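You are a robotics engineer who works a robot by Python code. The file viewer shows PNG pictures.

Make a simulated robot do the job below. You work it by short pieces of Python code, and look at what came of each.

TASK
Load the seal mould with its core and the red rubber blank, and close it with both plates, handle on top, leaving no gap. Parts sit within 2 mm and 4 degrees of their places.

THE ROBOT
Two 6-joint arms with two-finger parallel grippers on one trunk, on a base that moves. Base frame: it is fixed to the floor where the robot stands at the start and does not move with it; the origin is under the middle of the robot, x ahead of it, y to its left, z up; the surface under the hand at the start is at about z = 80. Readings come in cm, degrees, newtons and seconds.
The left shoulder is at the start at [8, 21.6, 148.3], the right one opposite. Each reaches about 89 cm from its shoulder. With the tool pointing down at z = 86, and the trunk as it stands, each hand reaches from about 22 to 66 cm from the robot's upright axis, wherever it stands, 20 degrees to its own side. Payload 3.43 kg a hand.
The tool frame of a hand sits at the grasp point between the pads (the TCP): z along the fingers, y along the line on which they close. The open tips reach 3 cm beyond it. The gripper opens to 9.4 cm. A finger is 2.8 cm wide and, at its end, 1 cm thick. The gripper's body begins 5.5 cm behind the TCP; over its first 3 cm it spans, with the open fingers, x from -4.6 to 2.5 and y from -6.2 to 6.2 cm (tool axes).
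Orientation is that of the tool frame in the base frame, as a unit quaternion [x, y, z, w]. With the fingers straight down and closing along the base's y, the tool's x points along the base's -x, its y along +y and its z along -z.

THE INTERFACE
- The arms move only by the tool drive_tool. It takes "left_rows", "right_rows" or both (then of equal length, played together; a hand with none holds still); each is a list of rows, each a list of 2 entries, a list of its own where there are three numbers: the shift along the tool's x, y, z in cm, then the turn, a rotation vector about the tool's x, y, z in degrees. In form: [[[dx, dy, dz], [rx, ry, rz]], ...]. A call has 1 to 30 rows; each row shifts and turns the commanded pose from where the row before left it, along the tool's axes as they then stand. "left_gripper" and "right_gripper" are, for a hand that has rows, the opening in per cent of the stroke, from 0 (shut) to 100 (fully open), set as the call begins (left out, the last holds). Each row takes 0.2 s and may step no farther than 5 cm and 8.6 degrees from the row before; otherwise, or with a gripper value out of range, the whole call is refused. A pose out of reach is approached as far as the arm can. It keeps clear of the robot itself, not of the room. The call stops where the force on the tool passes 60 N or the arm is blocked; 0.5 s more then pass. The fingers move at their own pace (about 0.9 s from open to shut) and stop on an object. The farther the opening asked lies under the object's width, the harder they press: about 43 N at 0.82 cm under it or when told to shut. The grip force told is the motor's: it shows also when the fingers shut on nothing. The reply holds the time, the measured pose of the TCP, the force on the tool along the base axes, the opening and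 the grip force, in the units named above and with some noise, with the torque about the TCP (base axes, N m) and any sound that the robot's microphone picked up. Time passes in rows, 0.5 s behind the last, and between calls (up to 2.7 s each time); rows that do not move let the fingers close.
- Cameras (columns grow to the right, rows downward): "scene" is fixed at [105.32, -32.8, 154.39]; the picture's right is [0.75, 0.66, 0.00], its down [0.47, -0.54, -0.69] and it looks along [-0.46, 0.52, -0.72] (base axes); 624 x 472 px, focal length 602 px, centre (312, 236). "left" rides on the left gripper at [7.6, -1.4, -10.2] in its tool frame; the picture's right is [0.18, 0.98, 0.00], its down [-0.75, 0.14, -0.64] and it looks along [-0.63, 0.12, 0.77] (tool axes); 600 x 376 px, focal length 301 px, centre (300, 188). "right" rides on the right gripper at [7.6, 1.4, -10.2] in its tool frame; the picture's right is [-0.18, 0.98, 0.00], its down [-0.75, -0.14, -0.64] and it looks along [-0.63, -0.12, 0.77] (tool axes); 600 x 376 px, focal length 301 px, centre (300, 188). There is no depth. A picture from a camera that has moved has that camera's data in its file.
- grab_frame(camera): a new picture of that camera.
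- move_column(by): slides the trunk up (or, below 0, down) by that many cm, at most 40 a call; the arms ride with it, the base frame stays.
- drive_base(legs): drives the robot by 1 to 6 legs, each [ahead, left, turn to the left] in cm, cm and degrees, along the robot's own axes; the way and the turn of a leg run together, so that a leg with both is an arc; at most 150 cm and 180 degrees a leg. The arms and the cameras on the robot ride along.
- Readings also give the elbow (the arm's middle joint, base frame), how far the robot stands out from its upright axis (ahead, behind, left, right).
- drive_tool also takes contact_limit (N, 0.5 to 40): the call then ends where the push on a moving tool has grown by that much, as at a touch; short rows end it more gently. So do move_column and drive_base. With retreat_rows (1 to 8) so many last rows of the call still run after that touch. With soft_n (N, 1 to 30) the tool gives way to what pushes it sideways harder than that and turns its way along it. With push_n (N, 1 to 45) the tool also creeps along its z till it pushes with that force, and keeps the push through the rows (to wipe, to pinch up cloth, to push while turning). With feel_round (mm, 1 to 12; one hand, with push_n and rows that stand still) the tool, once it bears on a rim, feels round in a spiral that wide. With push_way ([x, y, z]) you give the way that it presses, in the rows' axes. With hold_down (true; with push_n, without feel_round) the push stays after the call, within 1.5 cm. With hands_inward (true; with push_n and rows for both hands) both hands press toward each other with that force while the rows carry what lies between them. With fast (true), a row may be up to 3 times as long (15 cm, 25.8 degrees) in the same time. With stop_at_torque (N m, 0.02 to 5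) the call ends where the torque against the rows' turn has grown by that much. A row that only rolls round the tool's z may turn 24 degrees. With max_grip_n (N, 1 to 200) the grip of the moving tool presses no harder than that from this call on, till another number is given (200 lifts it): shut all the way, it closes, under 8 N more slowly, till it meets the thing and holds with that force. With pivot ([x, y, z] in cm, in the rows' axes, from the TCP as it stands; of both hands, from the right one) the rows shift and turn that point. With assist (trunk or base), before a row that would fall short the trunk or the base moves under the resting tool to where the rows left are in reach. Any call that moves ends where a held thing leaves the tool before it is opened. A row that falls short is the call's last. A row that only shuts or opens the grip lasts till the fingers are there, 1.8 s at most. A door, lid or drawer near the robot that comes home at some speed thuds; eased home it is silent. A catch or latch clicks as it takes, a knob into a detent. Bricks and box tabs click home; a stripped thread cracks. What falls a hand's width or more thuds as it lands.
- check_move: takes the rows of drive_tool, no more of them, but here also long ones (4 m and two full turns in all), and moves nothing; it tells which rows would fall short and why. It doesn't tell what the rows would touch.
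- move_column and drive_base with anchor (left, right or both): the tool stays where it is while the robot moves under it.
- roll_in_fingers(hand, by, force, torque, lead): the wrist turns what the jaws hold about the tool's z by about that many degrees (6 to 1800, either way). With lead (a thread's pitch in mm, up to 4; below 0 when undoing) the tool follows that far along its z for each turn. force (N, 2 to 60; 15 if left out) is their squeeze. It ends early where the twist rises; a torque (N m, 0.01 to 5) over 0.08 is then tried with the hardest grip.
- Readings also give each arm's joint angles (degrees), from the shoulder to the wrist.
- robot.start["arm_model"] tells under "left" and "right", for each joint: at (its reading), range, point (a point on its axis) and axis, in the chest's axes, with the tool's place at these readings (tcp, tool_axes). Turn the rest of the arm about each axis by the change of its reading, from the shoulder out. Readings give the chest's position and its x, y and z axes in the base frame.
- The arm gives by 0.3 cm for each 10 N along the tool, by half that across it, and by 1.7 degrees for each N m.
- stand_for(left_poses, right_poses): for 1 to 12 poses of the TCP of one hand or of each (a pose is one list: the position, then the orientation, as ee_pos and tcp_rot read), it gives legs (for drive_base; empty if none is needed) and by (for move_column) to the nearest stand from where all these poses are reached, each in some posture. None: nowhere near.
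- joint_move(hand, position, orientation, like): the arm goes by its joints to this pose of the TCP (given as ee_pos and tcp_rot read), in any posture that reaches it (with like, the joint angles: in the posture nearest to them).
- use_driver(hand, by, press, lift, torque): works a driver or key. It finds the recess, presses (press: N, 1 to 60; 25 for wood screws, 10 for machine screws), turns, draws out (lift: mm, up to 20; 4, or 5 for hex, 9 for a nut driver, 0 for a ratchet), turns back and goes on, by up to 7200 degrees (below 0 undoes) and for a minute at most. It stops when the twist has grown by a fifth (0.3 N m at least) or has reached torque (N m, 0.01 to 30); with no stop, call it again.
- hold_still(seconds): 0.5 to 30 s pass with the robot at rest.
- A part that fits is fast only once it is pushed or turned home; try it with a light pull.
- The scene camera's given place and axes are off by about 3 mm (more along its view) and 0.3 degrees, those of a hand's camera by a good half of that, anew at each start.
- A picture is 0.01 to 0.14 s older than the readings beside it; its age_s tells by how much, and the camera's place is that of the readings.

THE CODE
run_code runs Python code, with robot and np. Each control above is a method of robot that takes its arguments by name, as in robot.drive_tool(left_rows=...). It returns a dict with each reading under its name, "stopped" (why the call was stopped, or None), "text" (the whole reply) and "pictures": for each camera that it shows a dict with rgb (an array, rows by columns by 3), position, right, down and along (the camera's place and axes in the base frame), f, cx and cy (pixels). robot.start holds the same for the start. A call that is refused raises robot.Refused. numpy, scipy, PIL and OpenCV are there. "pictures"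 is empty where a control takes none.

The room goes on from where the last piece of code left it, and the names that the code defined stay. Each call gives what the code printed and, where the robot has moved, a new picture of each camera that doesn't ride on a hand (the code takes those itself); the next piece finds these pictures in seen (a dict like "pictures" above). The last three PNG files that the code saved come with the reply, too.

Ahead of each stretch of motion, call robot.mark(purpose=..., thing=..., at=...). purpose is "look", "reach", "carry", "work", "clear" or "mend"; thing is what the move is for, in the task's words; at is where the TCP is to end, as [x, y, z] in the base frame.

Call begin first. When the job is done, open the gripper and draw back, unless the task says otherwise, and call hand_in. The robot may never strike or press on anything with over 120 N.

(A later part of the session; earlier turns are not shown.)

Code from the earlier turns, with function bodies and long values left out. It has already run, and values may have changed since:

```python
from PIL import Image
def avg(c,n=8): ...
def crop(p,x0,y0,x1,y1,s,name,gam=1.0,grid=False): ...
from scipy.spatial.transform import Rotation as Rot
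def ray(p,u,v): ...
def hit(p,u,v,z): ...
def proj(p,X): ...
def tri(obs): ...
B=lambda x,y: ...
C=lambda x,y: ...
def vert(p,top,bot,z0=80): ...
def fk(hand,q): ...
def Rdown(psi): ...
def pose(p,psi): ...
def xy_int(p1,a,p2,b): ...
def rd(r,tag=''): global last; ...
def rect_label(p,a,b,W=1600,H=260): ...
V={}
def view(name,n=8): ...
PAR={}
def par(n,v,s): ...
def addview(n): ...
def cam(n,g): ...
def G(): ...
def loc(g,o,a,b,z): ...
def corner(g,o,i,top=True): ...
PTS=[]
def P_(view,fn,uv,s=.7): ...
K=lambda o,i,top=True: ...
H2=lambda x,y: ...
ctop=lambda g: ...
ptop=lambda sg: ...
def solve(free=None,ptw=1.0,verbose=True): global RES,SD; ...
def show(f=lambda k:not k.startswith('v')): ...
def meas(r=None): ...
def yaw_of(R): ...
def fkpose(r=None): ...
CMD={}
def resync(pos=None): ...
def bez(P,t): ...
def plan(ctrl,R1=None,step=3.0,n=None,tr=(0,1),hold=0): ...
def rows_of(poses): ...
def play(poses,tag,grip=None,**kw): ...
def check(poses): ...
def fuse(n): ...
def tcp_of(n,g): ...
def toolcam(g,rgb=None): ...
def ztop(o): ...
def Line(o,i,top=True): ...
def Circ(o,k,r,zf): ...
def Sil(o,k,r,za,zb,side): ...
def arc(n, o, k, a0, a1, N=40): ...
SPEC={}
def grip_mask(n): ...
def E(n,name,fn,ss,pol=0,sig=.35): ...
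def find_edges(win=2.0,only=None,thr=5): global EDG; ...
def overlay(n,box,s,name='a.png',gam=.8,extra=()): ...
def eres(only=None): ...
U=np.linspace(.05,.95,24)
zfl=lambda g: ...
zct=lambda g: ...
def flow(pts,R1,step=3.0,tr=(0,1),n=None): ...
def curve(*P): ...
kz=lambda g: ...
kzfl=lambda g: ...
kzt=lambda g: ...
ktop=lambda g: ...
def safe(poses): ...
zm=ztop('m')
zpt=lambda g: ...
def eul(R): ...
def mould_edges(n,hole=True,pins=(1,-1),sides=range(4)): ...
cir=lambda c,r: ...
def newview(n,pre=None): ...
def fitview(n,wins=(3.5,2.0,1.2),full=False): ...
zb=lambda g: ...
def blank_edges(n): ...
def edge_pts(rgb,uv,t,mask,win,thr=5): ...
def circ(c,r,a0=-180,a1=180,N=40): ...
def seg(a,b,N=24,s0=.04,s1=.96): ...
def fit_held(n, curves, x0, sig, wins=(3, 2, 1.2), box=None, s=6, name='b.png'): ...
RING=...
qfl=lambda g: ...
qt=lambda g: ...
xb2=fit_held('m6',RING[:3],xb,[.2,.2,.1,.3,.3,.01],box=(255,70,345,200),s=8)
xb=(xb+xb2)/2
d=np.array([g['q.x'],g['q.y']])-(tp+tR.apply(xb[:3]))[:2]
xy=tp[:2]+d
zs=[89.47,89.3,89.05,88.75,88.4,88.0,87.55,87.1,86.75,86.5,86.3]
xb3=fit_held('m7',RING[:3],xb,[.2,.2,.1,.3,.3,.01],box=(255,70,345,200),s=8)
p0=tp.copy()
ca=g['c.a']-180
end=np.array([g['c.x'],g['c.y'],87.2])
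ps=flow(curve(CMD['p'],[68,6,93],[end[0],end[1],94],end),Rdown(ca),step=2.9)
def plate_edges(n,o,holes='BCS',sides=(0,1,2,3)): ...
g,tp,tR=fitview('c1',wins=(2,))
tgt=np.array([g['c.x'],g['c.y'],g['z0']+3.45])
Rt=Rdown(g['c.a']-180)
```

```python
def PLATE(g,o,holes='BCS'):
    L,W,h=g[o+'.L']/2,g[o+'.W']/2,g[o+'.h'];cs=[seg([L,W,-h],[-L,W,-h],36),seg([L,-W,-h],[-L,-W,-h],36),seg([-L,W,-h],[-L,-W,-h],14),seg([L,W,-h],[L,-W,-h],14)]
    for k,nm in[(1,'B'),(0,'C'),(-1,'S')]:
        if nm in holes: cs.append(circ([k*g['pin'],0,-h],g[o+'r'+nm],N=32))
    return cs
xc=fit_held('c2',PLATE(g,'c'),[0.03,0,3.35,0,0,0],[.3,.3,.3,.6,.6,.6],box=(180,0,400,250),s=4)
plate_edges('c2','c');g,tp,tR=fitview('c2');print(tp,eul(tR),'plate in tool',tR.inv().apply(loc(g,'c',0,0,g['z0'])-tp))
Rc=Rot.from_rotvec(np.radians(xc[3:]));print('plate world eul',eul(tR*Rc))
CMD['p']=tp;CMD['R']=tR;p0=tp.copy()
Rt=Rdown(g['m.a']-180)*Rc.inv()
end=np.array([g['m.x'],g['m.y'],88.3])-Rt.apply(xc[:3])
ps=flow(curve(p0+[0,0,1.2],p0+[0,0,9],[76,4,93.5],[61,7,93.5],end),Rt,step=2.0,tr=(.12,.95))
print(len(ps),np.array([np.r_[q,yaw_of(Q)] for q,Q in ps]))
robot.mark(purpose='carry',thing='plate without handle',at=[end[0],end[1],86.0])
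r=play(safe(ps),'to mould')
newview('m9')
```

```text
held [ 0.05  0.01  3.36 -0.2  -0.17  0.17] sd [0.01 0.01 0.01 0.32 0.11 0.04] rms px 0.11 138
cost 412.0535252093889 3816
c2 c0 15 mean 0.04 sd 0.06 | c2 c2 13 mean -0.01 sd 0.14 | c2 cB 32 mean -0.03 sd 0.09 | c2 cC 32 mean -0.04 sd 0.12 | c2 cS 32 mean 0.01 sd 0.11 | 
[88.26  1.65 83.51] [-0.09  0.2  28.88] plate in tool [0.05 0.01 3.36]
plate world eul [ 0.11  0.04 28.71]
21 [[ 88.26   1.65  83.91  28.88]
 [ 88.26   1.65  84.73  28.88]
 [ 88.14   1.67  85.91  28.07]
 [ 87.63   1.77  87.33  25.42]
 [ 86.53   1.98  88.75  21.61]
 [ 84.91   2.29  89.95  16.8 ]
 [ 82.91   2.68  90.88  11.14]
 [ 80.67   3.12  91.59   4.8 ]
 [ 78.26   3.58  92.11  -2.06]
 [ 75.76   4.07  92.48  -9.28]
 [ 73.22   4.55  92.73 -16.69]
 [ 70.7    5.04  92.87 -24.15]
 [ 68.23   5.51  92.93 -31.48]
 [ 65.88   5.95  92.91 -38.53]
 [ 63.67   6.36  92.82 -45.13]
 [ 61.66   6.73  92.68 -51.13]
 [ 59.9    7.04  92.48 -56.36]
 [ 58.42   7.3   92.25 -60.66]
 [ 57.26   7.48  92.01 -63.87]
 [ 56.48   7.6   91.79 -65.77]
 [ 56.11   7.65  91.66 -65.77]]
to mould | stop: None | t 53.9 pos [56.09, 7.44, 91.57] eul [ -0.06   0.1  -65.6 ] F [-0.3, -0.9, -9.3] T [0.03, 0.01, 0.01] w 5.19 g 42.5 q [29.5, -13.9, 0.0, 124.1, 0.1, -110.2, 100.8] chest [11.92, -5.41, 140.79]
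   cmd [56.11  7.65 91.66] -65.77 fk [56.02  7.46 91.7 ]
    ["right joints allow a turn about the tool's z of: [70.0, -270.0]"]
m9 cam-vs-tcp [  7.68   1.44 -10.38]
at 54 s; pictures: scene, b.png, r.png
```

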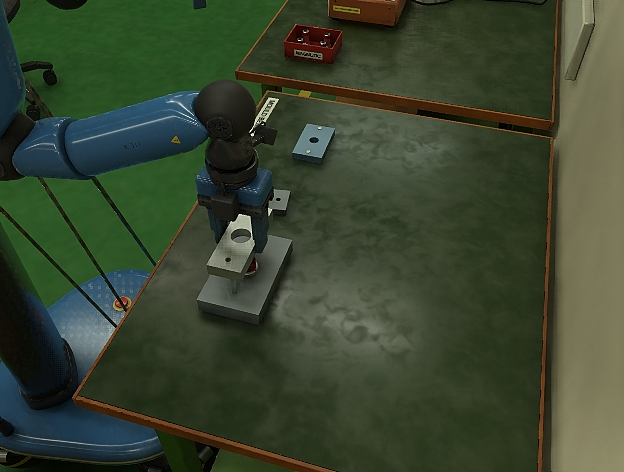

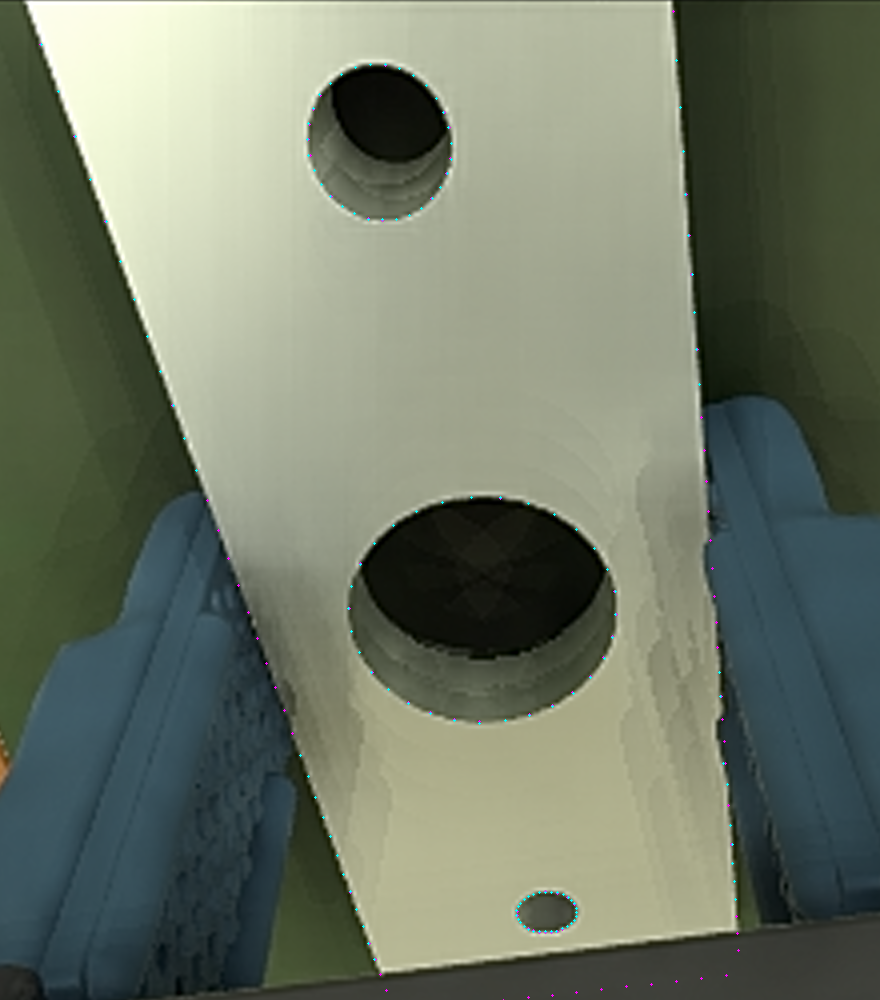

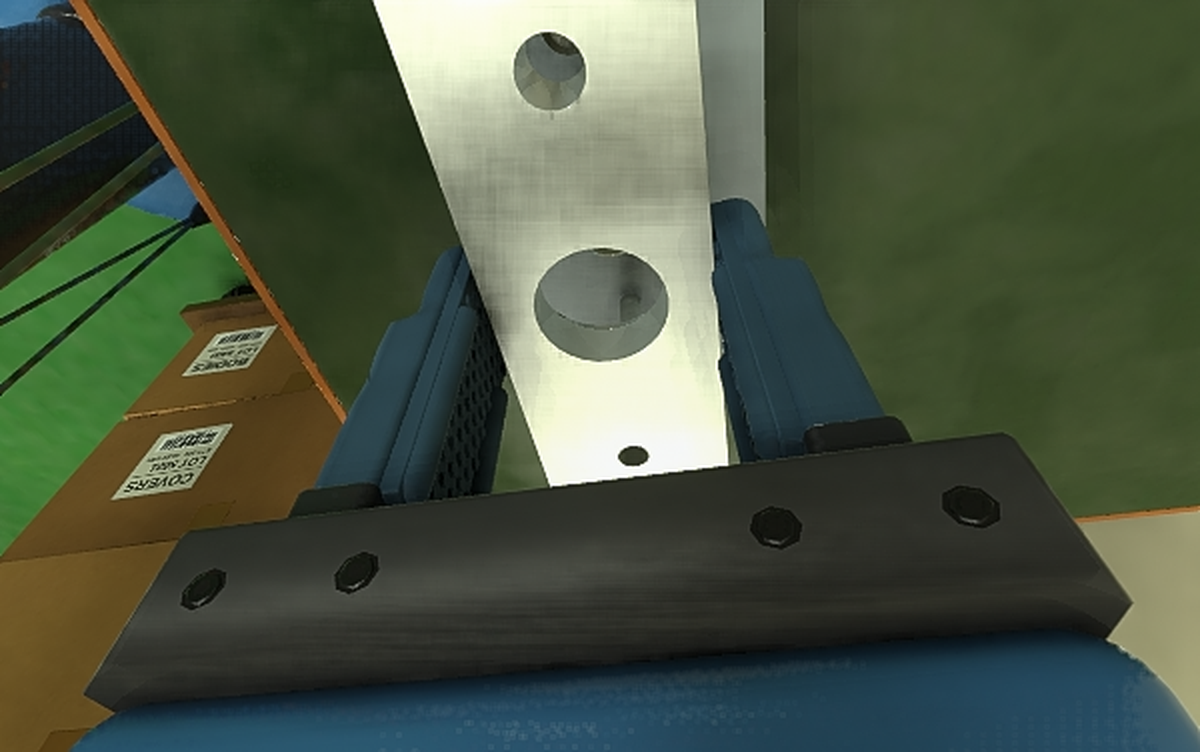

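```python
def sview(n):
    p=avg('scene',8);p['cam']='S';V[n]=p
sview('S9')
xc2=fit_held('m9',PLATE(g,'c'),xc,[.3,.3,.3,.6,.6,.6])
par('rptB',.42,.1);par('rptS',.22,.1);par('cham',.18,.1)
g=G();an=np.linspace(0,6.28,60)
PAR['zsh']=[0,0,1]
ex=[Circ('m',1,'rptB',zpt)(g,an,None),Circ('m',1,'rpB',lambda g:zpt(g)-.18)(g,an,None),Circ('m',-1,'rpS',zm)(g,an,None),Circ('q',0,'rcore',lambda g:qt(g)-.13)(g,an,None),Line('m',2)(g,np.linspace(0,1,80),None)]
del PAR['zsh']
overlay('m9',(245,0,395,190),7,extra=ex,gam=.7)
crop(V['S9'],190,195,300,325,10,'b.png',.8)
```

```text
held [ 0.04  0.02  3.37 -0.35 -0.3   0.1 ] sd [0.01 0.01 0.01 0.33 0.11 0.04] rms px 0.16 141
at 54 s; pictures: a.png, b.png
```

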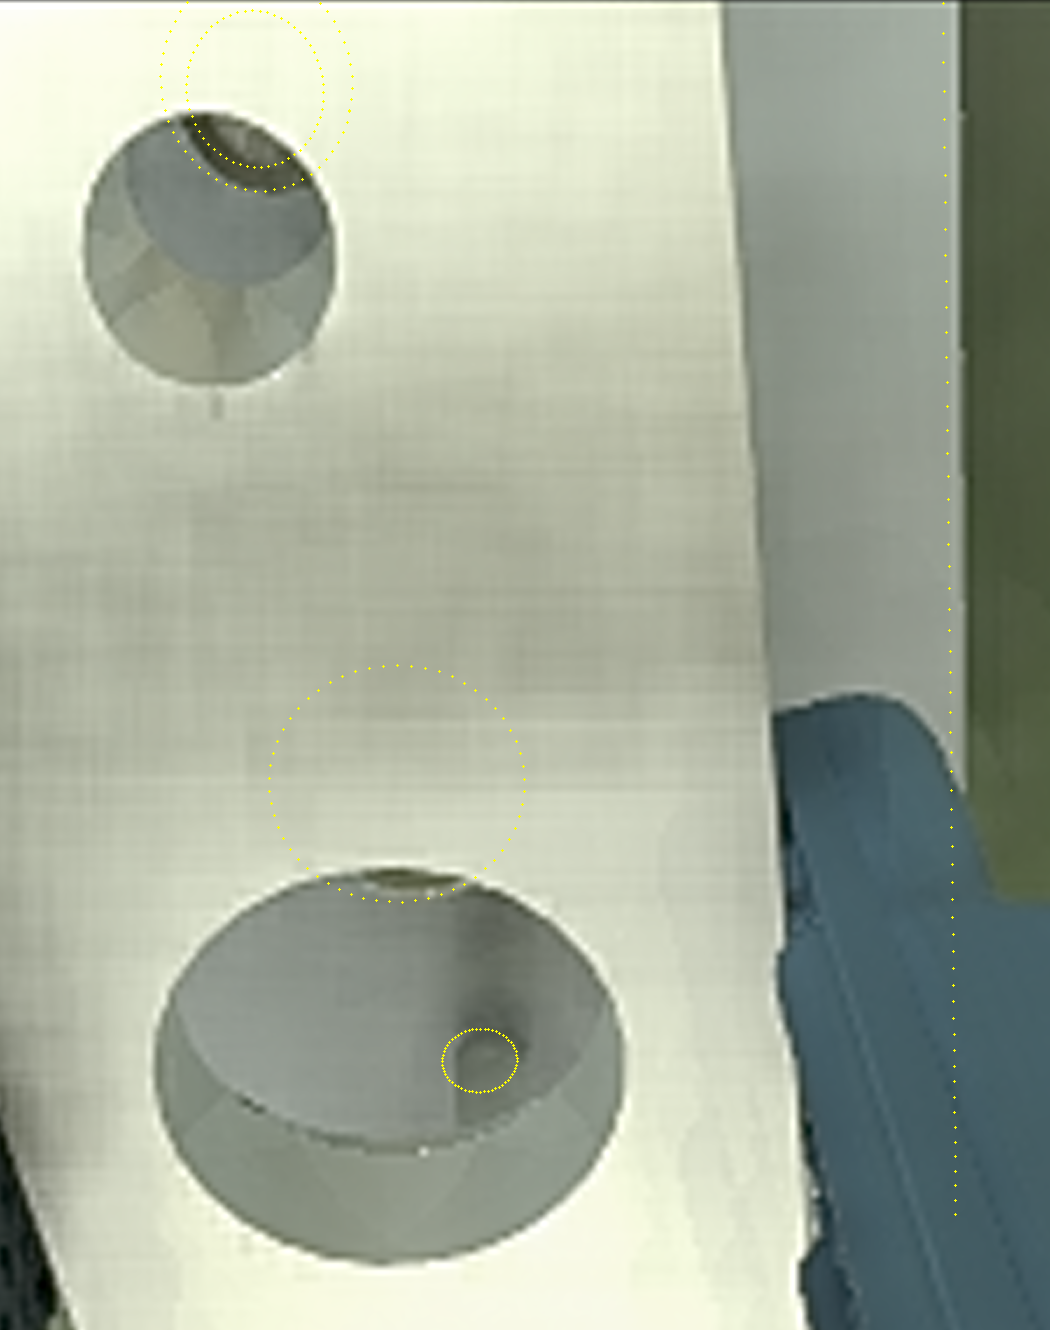

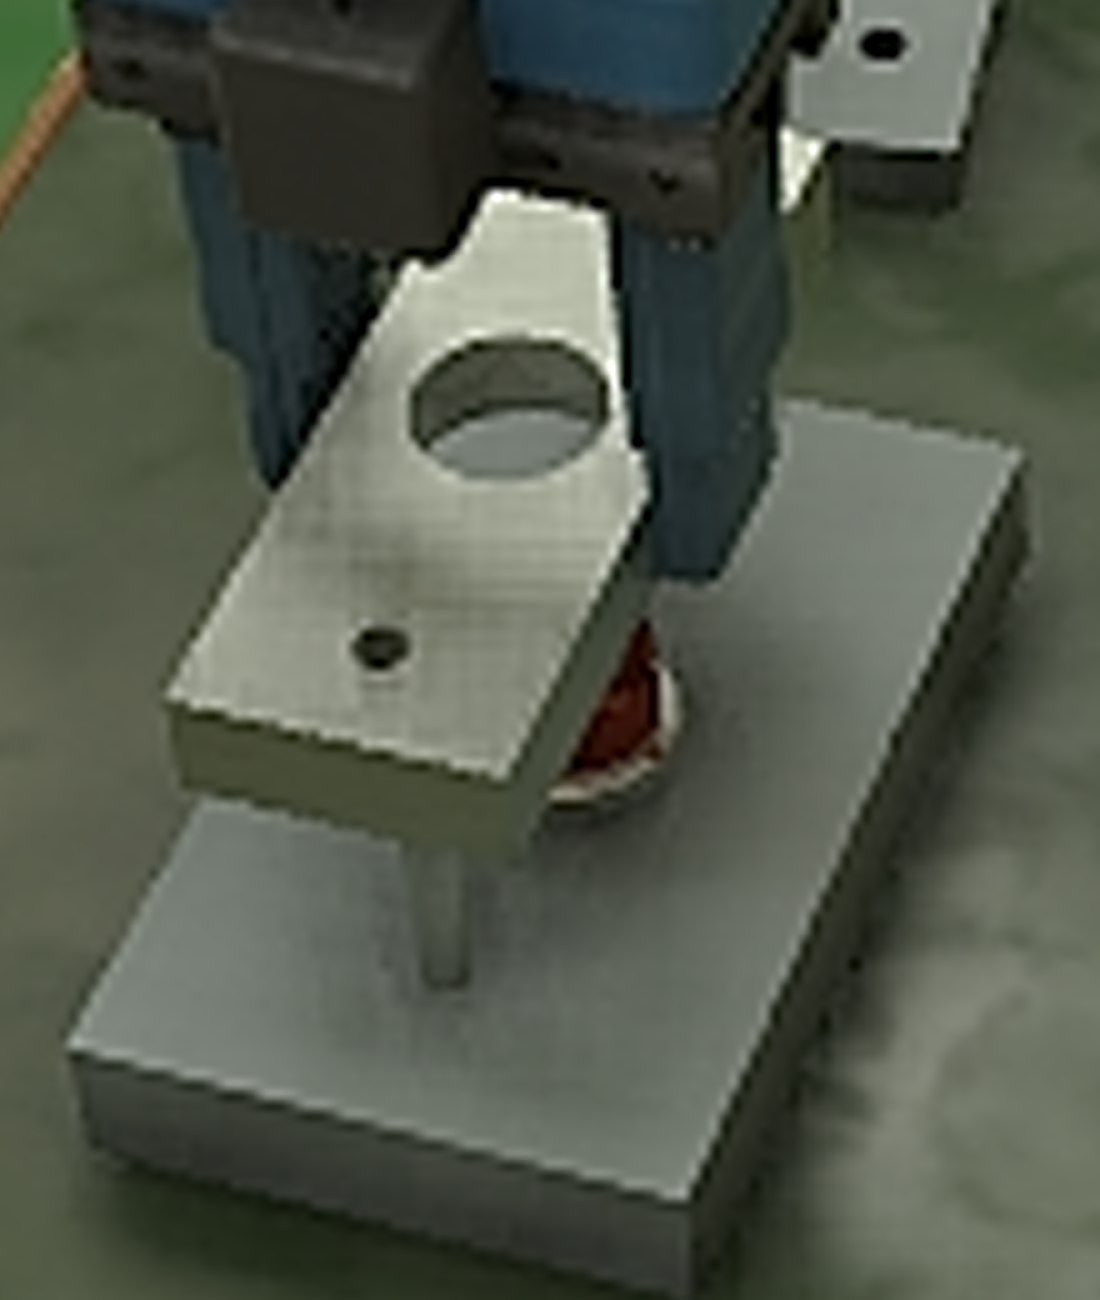

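```python
zsh=lambda g:zpt(g)-g['cham']
for n in['m2','m3','m4','m5','m6','m7']:
    E(n,'pBsh',Circ('m',1,'rpB',zsh),arc(n,'m',1,90,270,16))
    E(n,'pBt',Circ('m',1,'rptB',zpt),arc(n,'m',1,100,260,12),sig=.7)
    E(n,'pBb',Circ('m',1,'rpB',zm),arc(n,'m',1,-60,60,12),sig=.6)
PTS=[p for p in PTS if p[0] not in('zz',)]
def held_pts(g,hn,n,X):
    tp,tR=tcp_of(n,g);Rh=Rot.from_rotvec(np.radians([g[f'{hn}.r{i}'] for i in range(3)]))
    return tp+tR.apply(Rh.apply(X)+np.array([g[f'{hn}.t{i}'] for i in range(3)]))
def HLine(hn,n,o,i,top=True):
    def f(g,s,c):
        L,W,h=g[o+'.L']/2,g[o+'.W']/2,g[o+'.h'];cs=np.array([[L,-W],[-L,-W],[-L,W],[L,W],[L,-W]])
        xy=cs[i]*(1-s[:,None])+cs[i+1]*s[:,None];return held_pts(g,hn,n,np.c_[xy,np.full(len(s),-h if top else 0.)])
    return f
def HCirc(hn,n,o,k,r,top=True):
    return lambda g,s,c:held_pts(g,hn,n,np.c_[k*g['pin']+g[r]*np.cos(s),g[r]*np.sin(s),np.full(len(s),-g[o+'.h'] if top else 0.)])
def addheld(hn,x,sr=.25):
    for i in range(3): par(f'{hn}.t{i}',x[i],.2);par(f'{hn}.r{i}',x[3+i],sr)
def heldx(g,hn): return np.array([g[f'{hn}.t{i}'] for i in range(3)]+[g[f'{hn}.r{i}'] for i in range(3)])
A360=np.linspace(0,2*np.pi,32,endpoint=False)
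def held_edges(hn,n,sn,o):
    for i in(0,2): E(n,f'h{i}',HLine(hn,n,o,i),np.linspace(.04,.96,36))
    for k,nm in[(1,'B'),(0,'C'),(-1,'S')]: E(n,'h'+nm,HCirc(hn,n,o,k,o+'r'+nm),A360)
    if sn:
        E(sn,'h1',HLine(hn,n,o,1),U);E(sn,'h0',HLine(hn,n,o,0),np.linspace(.4,.96,20));E(sn,'h2',HLine(hn,n,o,2),np.linspace(.04,.38,16))
        E(sn,'hC',HCirc(hn,n,o,0,o+'rC'),A360);E(sn,'hS',HCirc(hn,n,o,-1,o+'rS'),A360[::2])
def offset(g,hn,n):
    x=heldx(g,hn);tp,tR=tcp_of(n,g);Rw=tR*Rot.from_rotvec(np.radians(x[3:]))
    b=held_pts(g,hn,n,np.array([[g['pin'],0,0],[0,0,0],[-g['pin'],0,0]]));pins=loc(g,'m',np.array([g['pin'],0,-g['pin']]),0,zpt(g))
    print('holes - pin tops',(b-pins).round(3).tolist(),'plate eul',eul(Rw),'want',round(g['m.a']-180,2),'tcp',tp,eul(tR),'held',x)
    return x,tp,tR
addheld('hc',(xc+xc2)/2);held_edges('hc','m9','S9','c')
E('m9','m2',Line('m',2),np.linspace(.5,.96,24))
E('m9','pBsh',Circ('m',1,'rpB',zsh),arc('m9','m',1,118,190,12))
g=G();print(proj(cam('m9',g),SPEC[('m9','pBsh')][0](g,SPEC[('m9','pBsh')][1],None))[[0,-1]])
E('S9','m1',Line('m',1),U);E('S9','m2',Line('m',2),U)
find_edges(2,only=['m2','m3','m4','m5','m6','m7']);solve();show(lambda k:k in('hpin','cham','rptB','rpB','rpS'))
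for w in(3,1.5):
    find_edges(w,only=['m9','S9']);solve(free=lambda k:k.startswith(('vm9','hc.')),verbose=False)
find_edges(1.2,only=['m9','S9']);solve();eres(['m9','S9']);g=G();offset(g,'hc','m9')
overlay('m9',(245,0,395,190),7,extra=[Circ('m',-1,'rpS',zm)(g,an,None),Circ('q',0,'rctop',qt)(g,an,None),Circ('m',1,'rptB',zpt)(g,an,None)],gam=.7)
overlay('S9',(190,195,300,325),10,'b.png')
```

```text
[[268.36  14.74]
 [280.26  27.16]]
cost 591.7075623351309 4067
rpB=0.59(0.00)  rpS=0.40(0.00)  hpin=4.34(0.02)  rptB=0.43(0.01)  cham=0.22(0.02)
cost 610.6754279970197 4386
m9 h0 31 mean 0.07 sd 0.08 | m9 h2 15 mean 0.05 sd 0.18 | m9 hB 32 mean 0.15 sd 0.13 | m9 hC 32 mean 0.14 sd 0.12 | m9 hS 32 mean -0.01 sd 0.10 | S9 h1 24 mean 0.01 sd 0.10 | S9 h0 20 mean -0.06 sd 0.06 | S9 h2 16 mean -0.06 sd 0.02 | S9 hC 31 mean -0.07 sd 0.10 | S9 hS 16 mean -0.15 sd 0.09 | m9 m2 12 mean -0.05 sd 0.11 | m9 pBsh 10 mean -0.03 sd 0.10 | S9 m1 24 mean -0.06 sd 0.08 | S9 m2 24 mean 0.03 sd 0.07 | 
holes - pin tops [[-0.122, -0.207, 1.179], [-0.113, -0.203, 1.199], [-0.105, -0.199, 1.219]] plate eul [  0.19  -0.23 -65.83] want -65.94 tcp [56.03  7.47 91.6 ] [ -0.06   0.08 -65.72] held [ 0.02 -0.02  3.37 -0.25 -0.31  0.11]
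at 54 s; pictures: a.png, b.png
```

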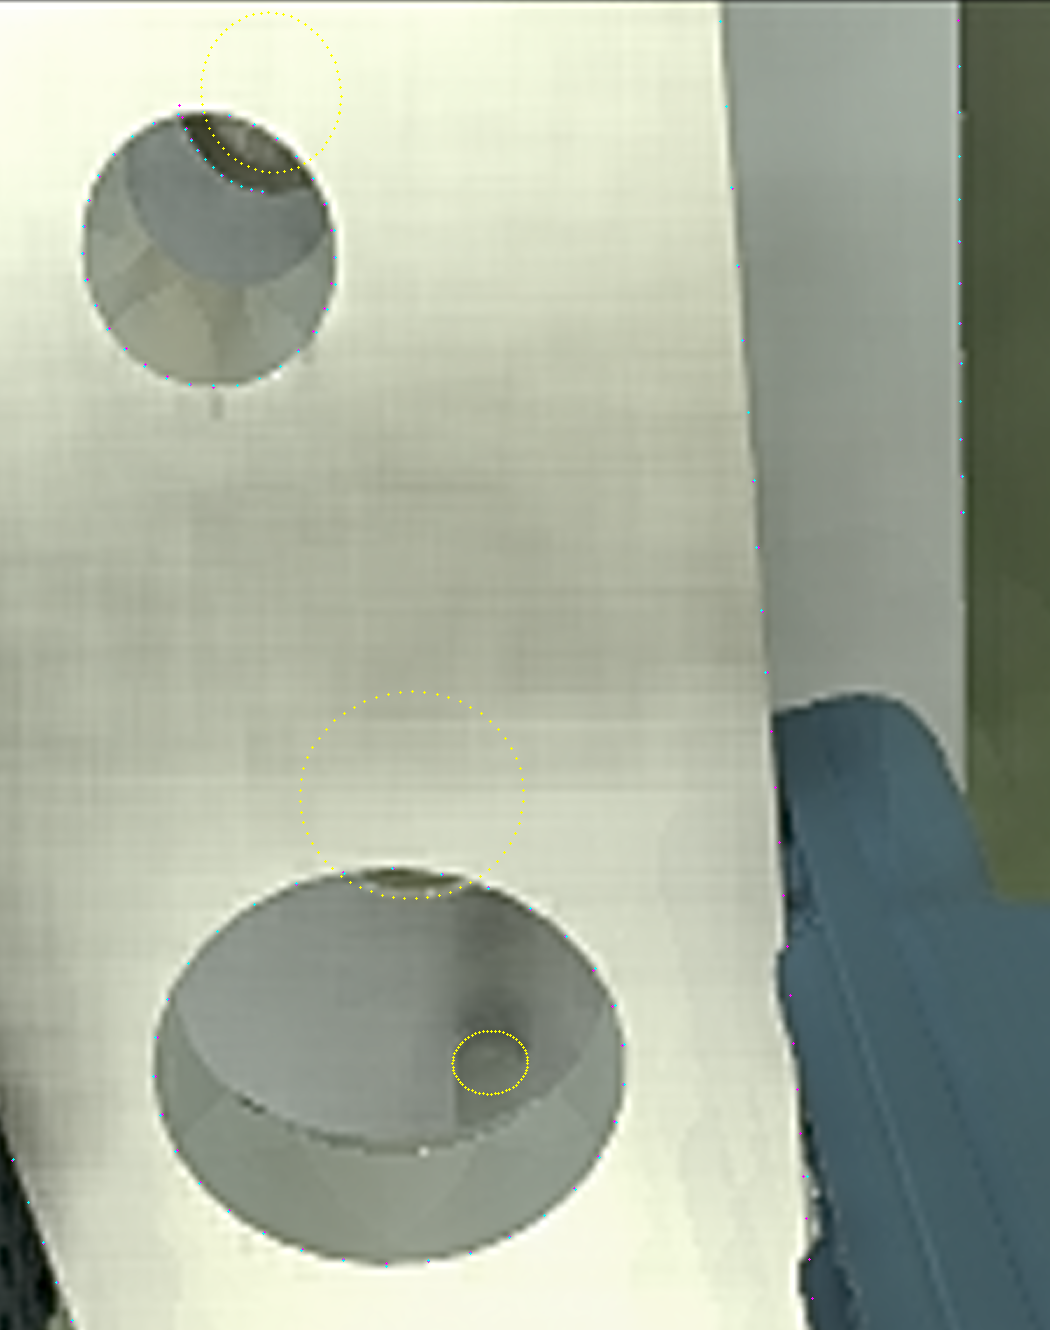

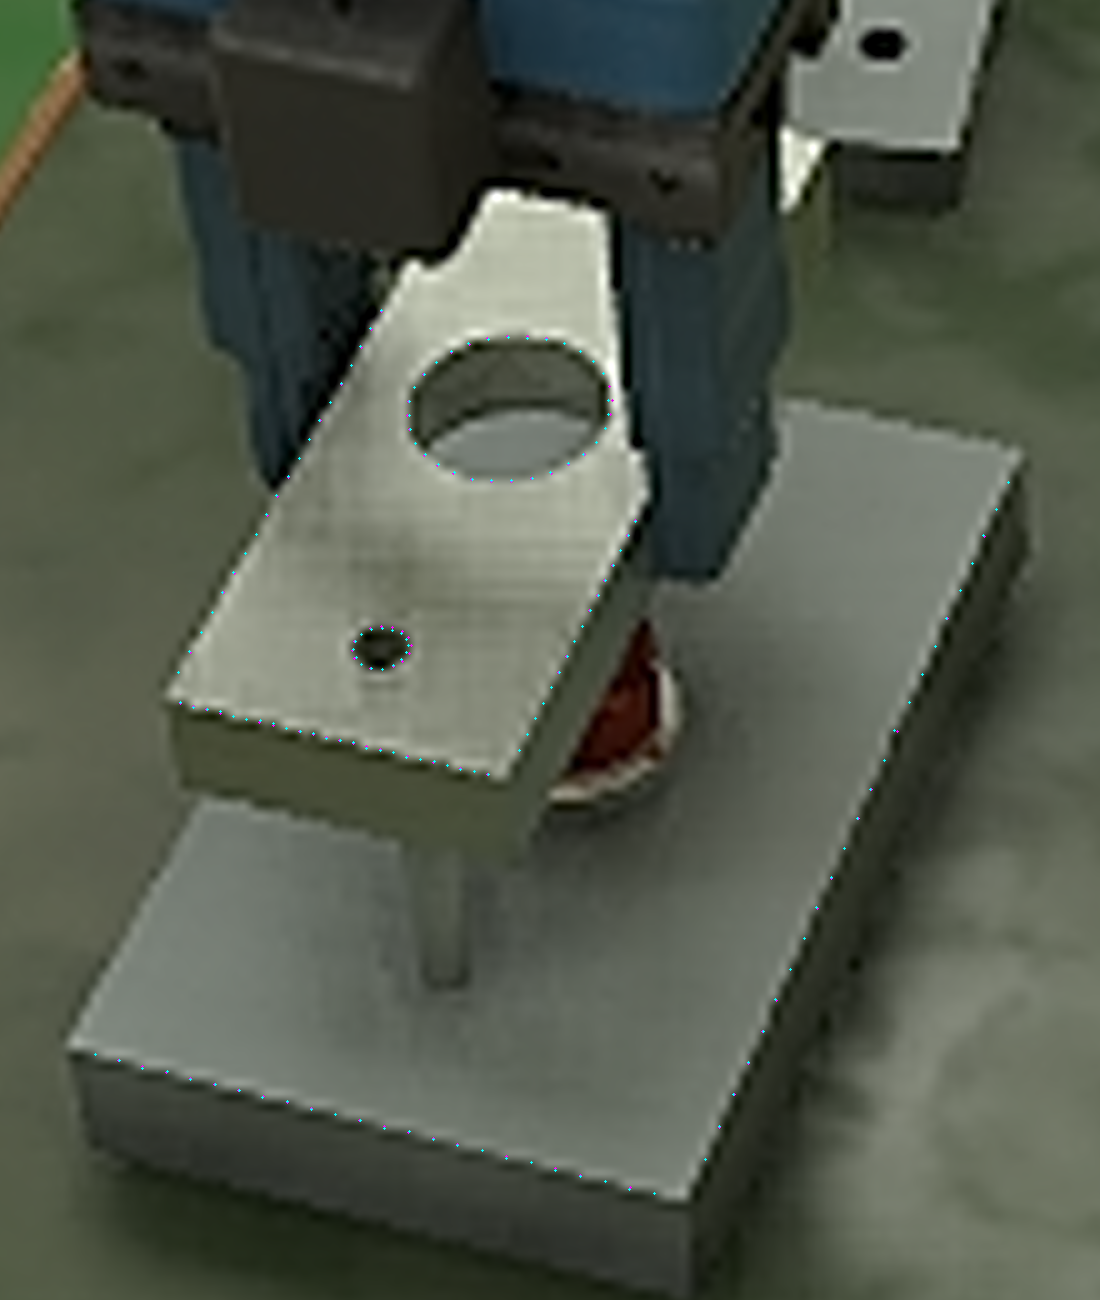

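```python
x,tp,tR=offset(g,'hc','m9')
CMD['p']=tp;CMD['R']=tR
Rt=Rdown(g['m.a']-180)*Rot.from_rotvec(np.radians(x[3:])*[.7,.7,1]).inv()
tgt=np.array([g['m.x'],g['m.y'],zpt(g)+.2])-Rt.apply(x[:3])
r=play(safe(plan([[tgt[0],tgt[1],tgt[2]+.6],tgt],Rt,n=3)),'line up')
def place_view(n,sn,hn,o,a0=100,a1=230):
    newview(n);sview(sn);held_edges(hn,n,sn,o)
    E(n,'m2',Line('m',2),np.linspace(.5,.96,24));E(n,'pBsh',Circ('m',1,'rpB',zsh),arc(n,'m',1,a0,a1,14))
    E(sn,'m1',Line('m',1),U);E(sn,'m2',Line('m',2),U)
def place_fit(n,sn,hn):
    for w in(3,1.5):
        find_edges(w,only=[n,sn]);solve(free=lambda k:k.startswith((f'v{n}.',hn+'.')),verbose=False)
    find_edges(1.2,only=[n,sn]);solve(free=lambda k:k.startswith((f'v{n}.',hn+'.','R.','S.','m.')));eres([n,sn]);g=G()
    overlay(n,(245,0,395,190),6,extra=[Circ('m',-1,'rpS',zm)(g,an,None),Circ('q',0,'rctop',qt)(g,an,None),Circ('m',1,'rptB',zpt)(g,an,None)],gam=.7)
    return (g,)+offset(g,hn,n)
place_view('m10','S10','hc','c',115,205)
g,x,tp,tR=place_fit('m10','S10','hc')
```

```text
holes - pin tops [[-0.122, -0.207, 1.179], [-0.113, -0.203, 1.199], [-0.105, -0.199, 1.219]] plate eul [  0.19  -0.23 -65.83] want -65.94 tcp [56.03  7.47 91.6 ] [ -0.06   0.08 -65.72] held [ 0.02 -0.02  3.37 -0.25 -0.31  0.11]
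line up | stop: None | t 55.5 pos [56.12, 7.69, 90.67] eul [ -0.06   0.1  -65.6 ] F [-0.2, -0.5, -9.0] T [0.01, -0.03, 0.01] w 5.19 g 42.9 q [29.2, -14.1, 0.0, 122.4, 0.1, -108.4, 101.0] chest [11.93, -5.41, 140.79]
   cmd [56.15  7.66 90.61] -65.83 fk [56.    7.61 90.67]
    ["right joints allow a turn about the tool's z of: [70.0, -270.0]"]
m10 cam-vs-tcp [  7.65   1.46 -10.23]
cost 587.1626145704333 4523
m10 h0 31 mean 0.02 sd 0.14 | m10 h2 16 mean 0.07 sd 0.12 | m10 hB 32 mean 0.16 sd 0.15 | m10 hC 32 mean 0.12 sd 0.13 | m10 hS 32 mean 0.02 sd 0.10 | S10 h1 24 mean 0.04 sd 0.11 | S10 h0 20 mean -0.01 sd 0.07 | S10 h2 16 mean -0.02 sd 0.05 | S10 hC 29 mean -0.03 sd 0.11 | S10 hS 16 mean -0.16 sd 0.10 | m10 m2 13 mean -0.05 sd 0.11 | m10 pBsh 14 mean 0.01 sd 0.11 | S10 m1 24 mean -0.06 sd 0.08 | S10 m2 24 mean 0.04 sd 0.06 | 
holes - pin tops [[-0.083, -0.022, 0.241], [-0.074, -0.018, 0.256], [-0.064, -0.014, 0.271]] plate eul [  0.11  -0.18 -65.82] want -65.94 tcp [56.08  7.65 90.66] [ -0.11   0.12 -65.7 ] held [ 0.02 -0.02  3.37 -0.22 -0.29  0.12]
at 56 s; pictures: scene, r.png, a.png
```

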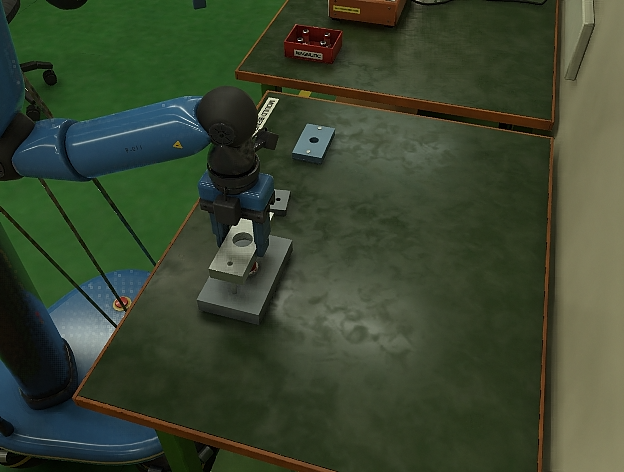

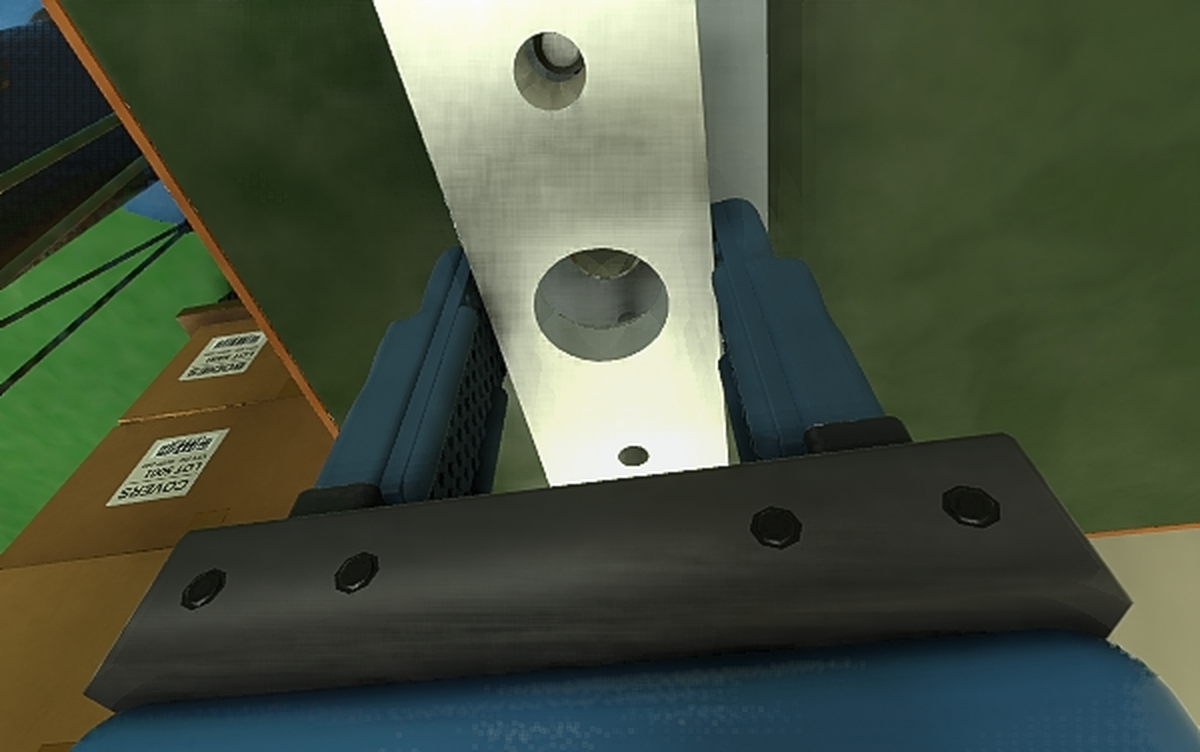

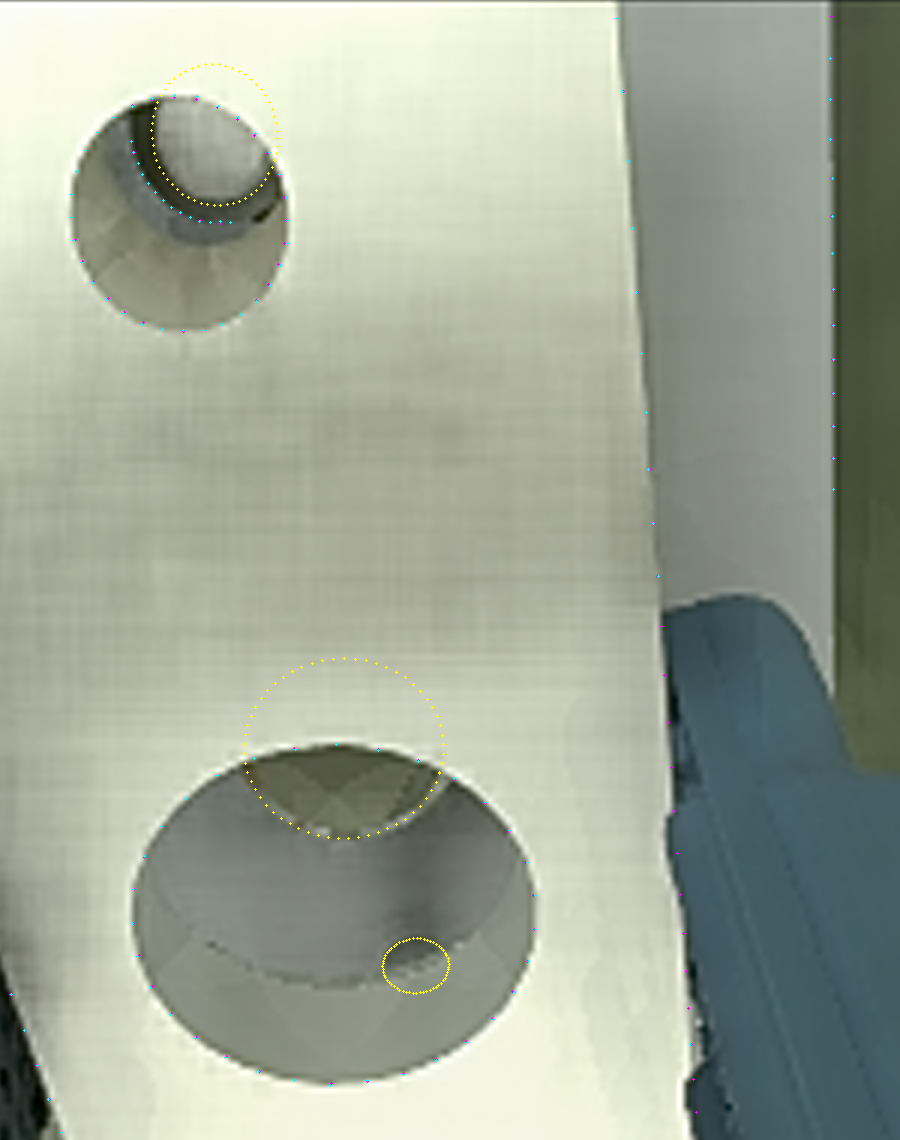

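```python
CMD['p']=tp;CMD['R']=tR
xy=tp[:2]+[.075,.02]
zend=zm(g)+x[2];print(zend)
zs=[90.58,90.4,90.2,90.0,89.7,89.3,88.85,88.4,88.0,87.6,87.15,86.7,86.35,86.05,85.85,85.7]
ps=[(np.r_[xy,z],tR) for z in zs]
robot.mark(purpose='carry',thing='plate without handle',at=[xy[0],xy[1],zend])
r=play(safe(ps),'slide on',contact_limit=16)
newview('m11');sview('S11');crop(V['S11'],190,195,300,325,8,'b.png',.8)
```

```text
86.05890769503
slide on | stop: None | t 58.9 pos [56.18, 7.63, 86.07] eul [ -0.12   0.19 -65.66] F [-2.8, -1.8, 3.2] T [0.05, -0.37, -0.19] w 5.19 g 42.4 q [29.5, -14.7, 0.0, 114.5, 0.3, -99.9, 101.0] chest [11.77, -5.53, 140.83]
   cmd [56.15  7.67 85.7 ] -65.7 fk [56.13  7.59 86.13]
    ["right joints allow a turn about the tool's z of: [70.0, -270.0]"]
m11 cam-vs-tcp [  7.75   1.53 -10.25]
at 59 s; pictures: scene, r.png, b.png
```

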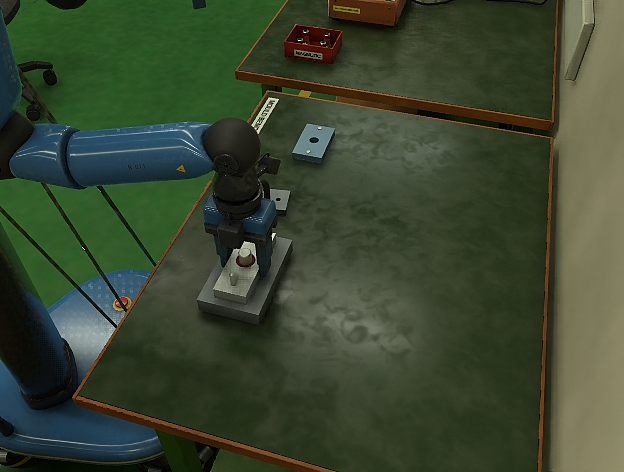

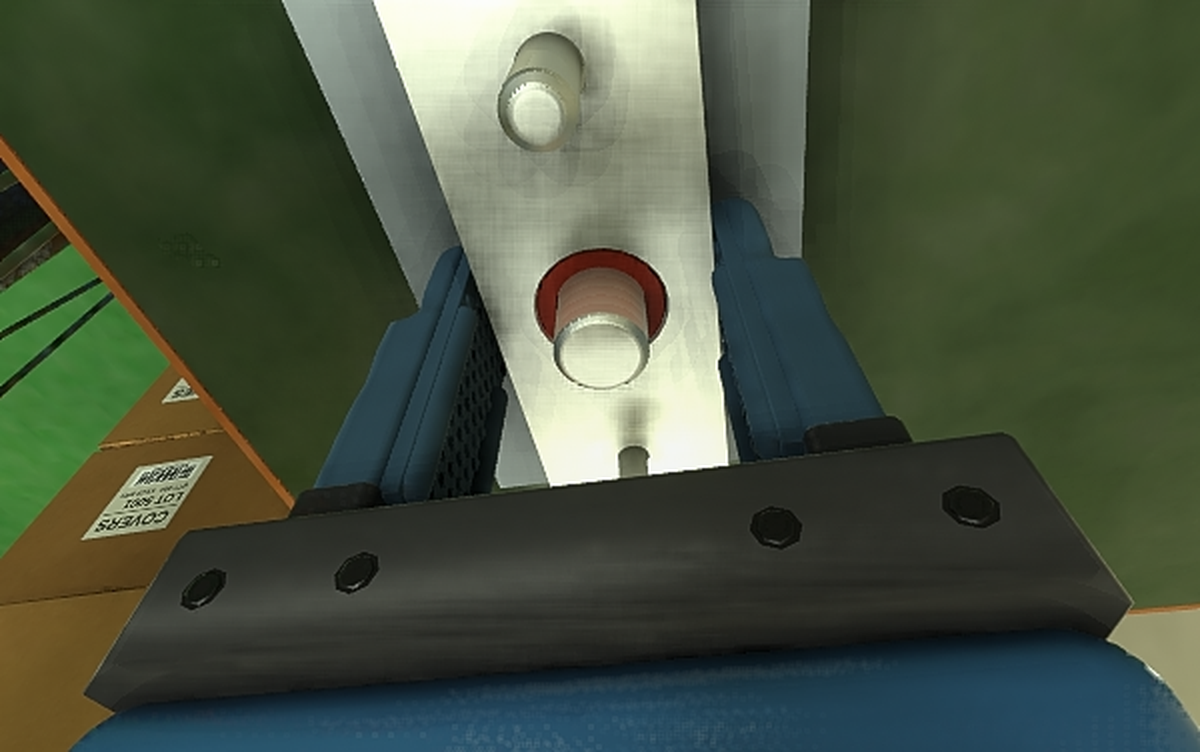

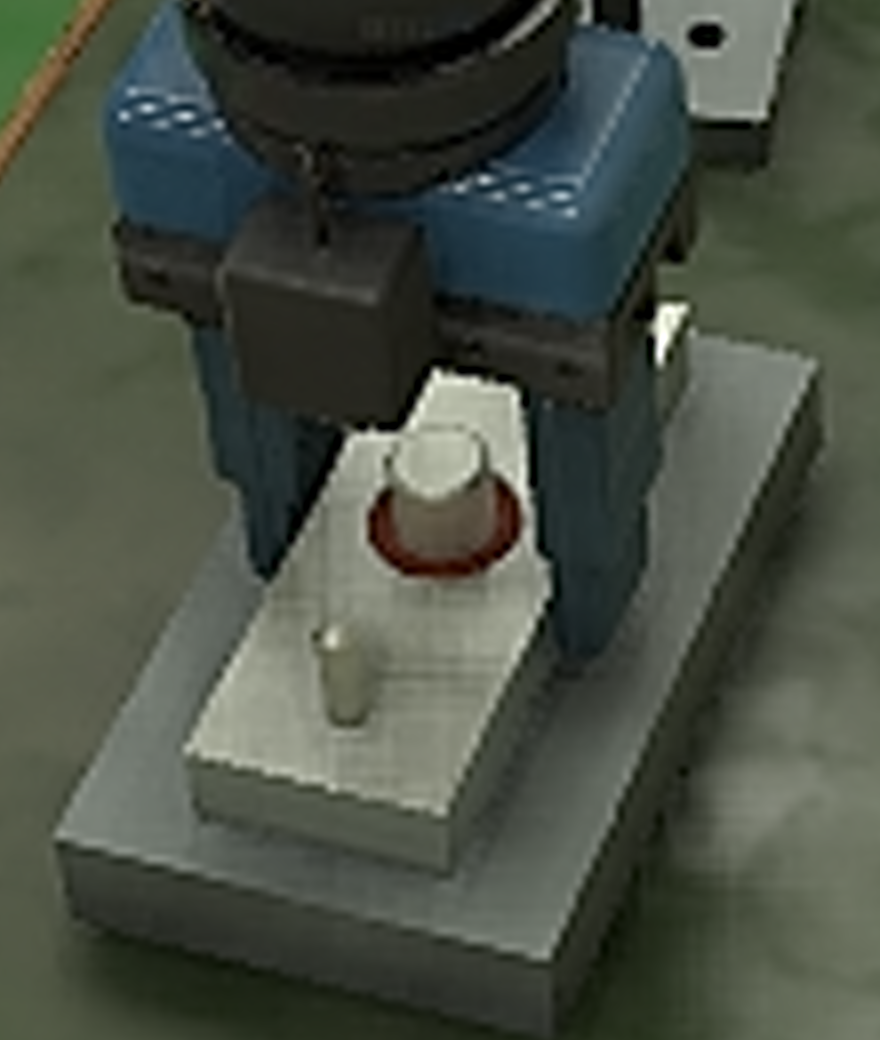

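```python
held_edges('hc','m11','S11','c')
for k in['hB','hS']: SPEC.pop(('m11',k))
SPEC.pop(('S11','hS'));E('S11','hC',HCirc('hc','m11','c',0,'crC'),np.radians(np.linspace(80,230,14)))
E('m11','hC',HCirc('hc','m11','c',0,'crC'),np.radians(np.linspace(-100,100,24)))
E('m11','m2',Line('m',2),np.linspace(.5,.96,24));E('m11','m0',Line('m',0),np.linspace(.04,.5,24));E('m11','pBsh',Circ('m',1,'rpB',zsh),arc('m11','m',1,90,270,16))
E('S11','m1',Line('m',1),U);E('S11','m2',Line('m',2),U)
g,x,tp,tR=place_fit('m11','S11','hc');print('plate bottom - mould top',held_pts(g,'hc','m11',np.array([[6.8,0,0],[-6.8,0,0]]))[:,2]-zm(g))
par('hbar',3.3,1);par('rbar',.5,.2)
def BarSil(side):
    def f(g,s,c):
        z=ztop('t')(g)+g['hbar'];A=loc(g,'t',0,0,z);ax=loc(g,'t',1,0,z)-A;d=c['position']-A;d=d-ax*(d@ax);D=np.linalg.norm(d);d/=D;nn=np.cross(ax,d);ca=g['rbar']/D
        return A+ax*s[:,None]+g['rbar']*(ca*d+side*np.sqrt(1-ca*ca)*nn)
    return f
c=cam('S1',g);zs=np.arange(82,88,.02);e=[np.linalg.norm(proj(c,loc(g,'t',0,0,z))-[250,180.25]) for z in zs];PAR['hbar'][0]=zs[np.argmin(e)]-ztop('t')(g);print(PAR['hbar'],min(e))
for n in['S1','k1','k2','stand']:
    for sd in(1,-1): E(n,f'bar{sd}',BarSil(sd),np.linspace(-1.7,1.2,14))
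for w in(3,1.5):
    find_edges(w,only=['S1','k1','k2','stand']);solve(free=lambda k:k in('hbar','rbar'),verbose=False)
show(lambda k:k in('hbar','rbar') or k.startswith('t'));overlay('k2',(60,0,260,160),5,'b.png')
```

```text
cost 601.4502643872121 4766
m11 h0 31 mean 0.11 sd 0.08 | m11 h2 16 mean -0.01 sd 0.12 | m11 hC 24 mean 0.01 sd 0.11 | S11 h1 24 mean -0.12 sd 0.10 | S11 h0 20 mean -0.10 sd 0.10 | S11 h2 16 mean 0.06 sd 0.08 | S11 hC 14 mean -0.03 sd 0.12 | m11 m2 16 mean 0.01 sd 0.16 | m11 m0 21 mean 0.08 sd 0.06 | m11 pBsh 13 mean -0.12 sd 0.15 | S11 m1 24 mean -0.11 sd 0.10 | S11 m2 24 mean 0.03 sd 0.08 | 
holes - pin tops [[0.023, 0.035, -4.321], [0.026, 0.037, -4.312], [0.029, 0.038, -4.303]] plate eul [  0.1  -0.1 -65.9] want -65.94 tcp [56.18  7.7  86.09] [ -0.15   0.19 -65.78] held [ 0.02 -0.02  3.37 -0.24 -0.29  0.12]
plate bottom - mould top [0.02 0.04]
[np.float64(3.900597747523406), 3.3, 1.0] 0.8497250454917911
t.x=43.76(0.00)  t.y=20.91(0.00)  t.a=212.64(0.00)  t.L=13.59(0.00)  t.W=5.19(0.00)  t.h=1.35(0.00)  trB=0.59(0.00)  trS=0.43(0.00)  trC=1.01(0.00)  hbar=3.78(0.00)  rbar=0.57(0.00)
at 59 s; pictures: a.png, b.png
```

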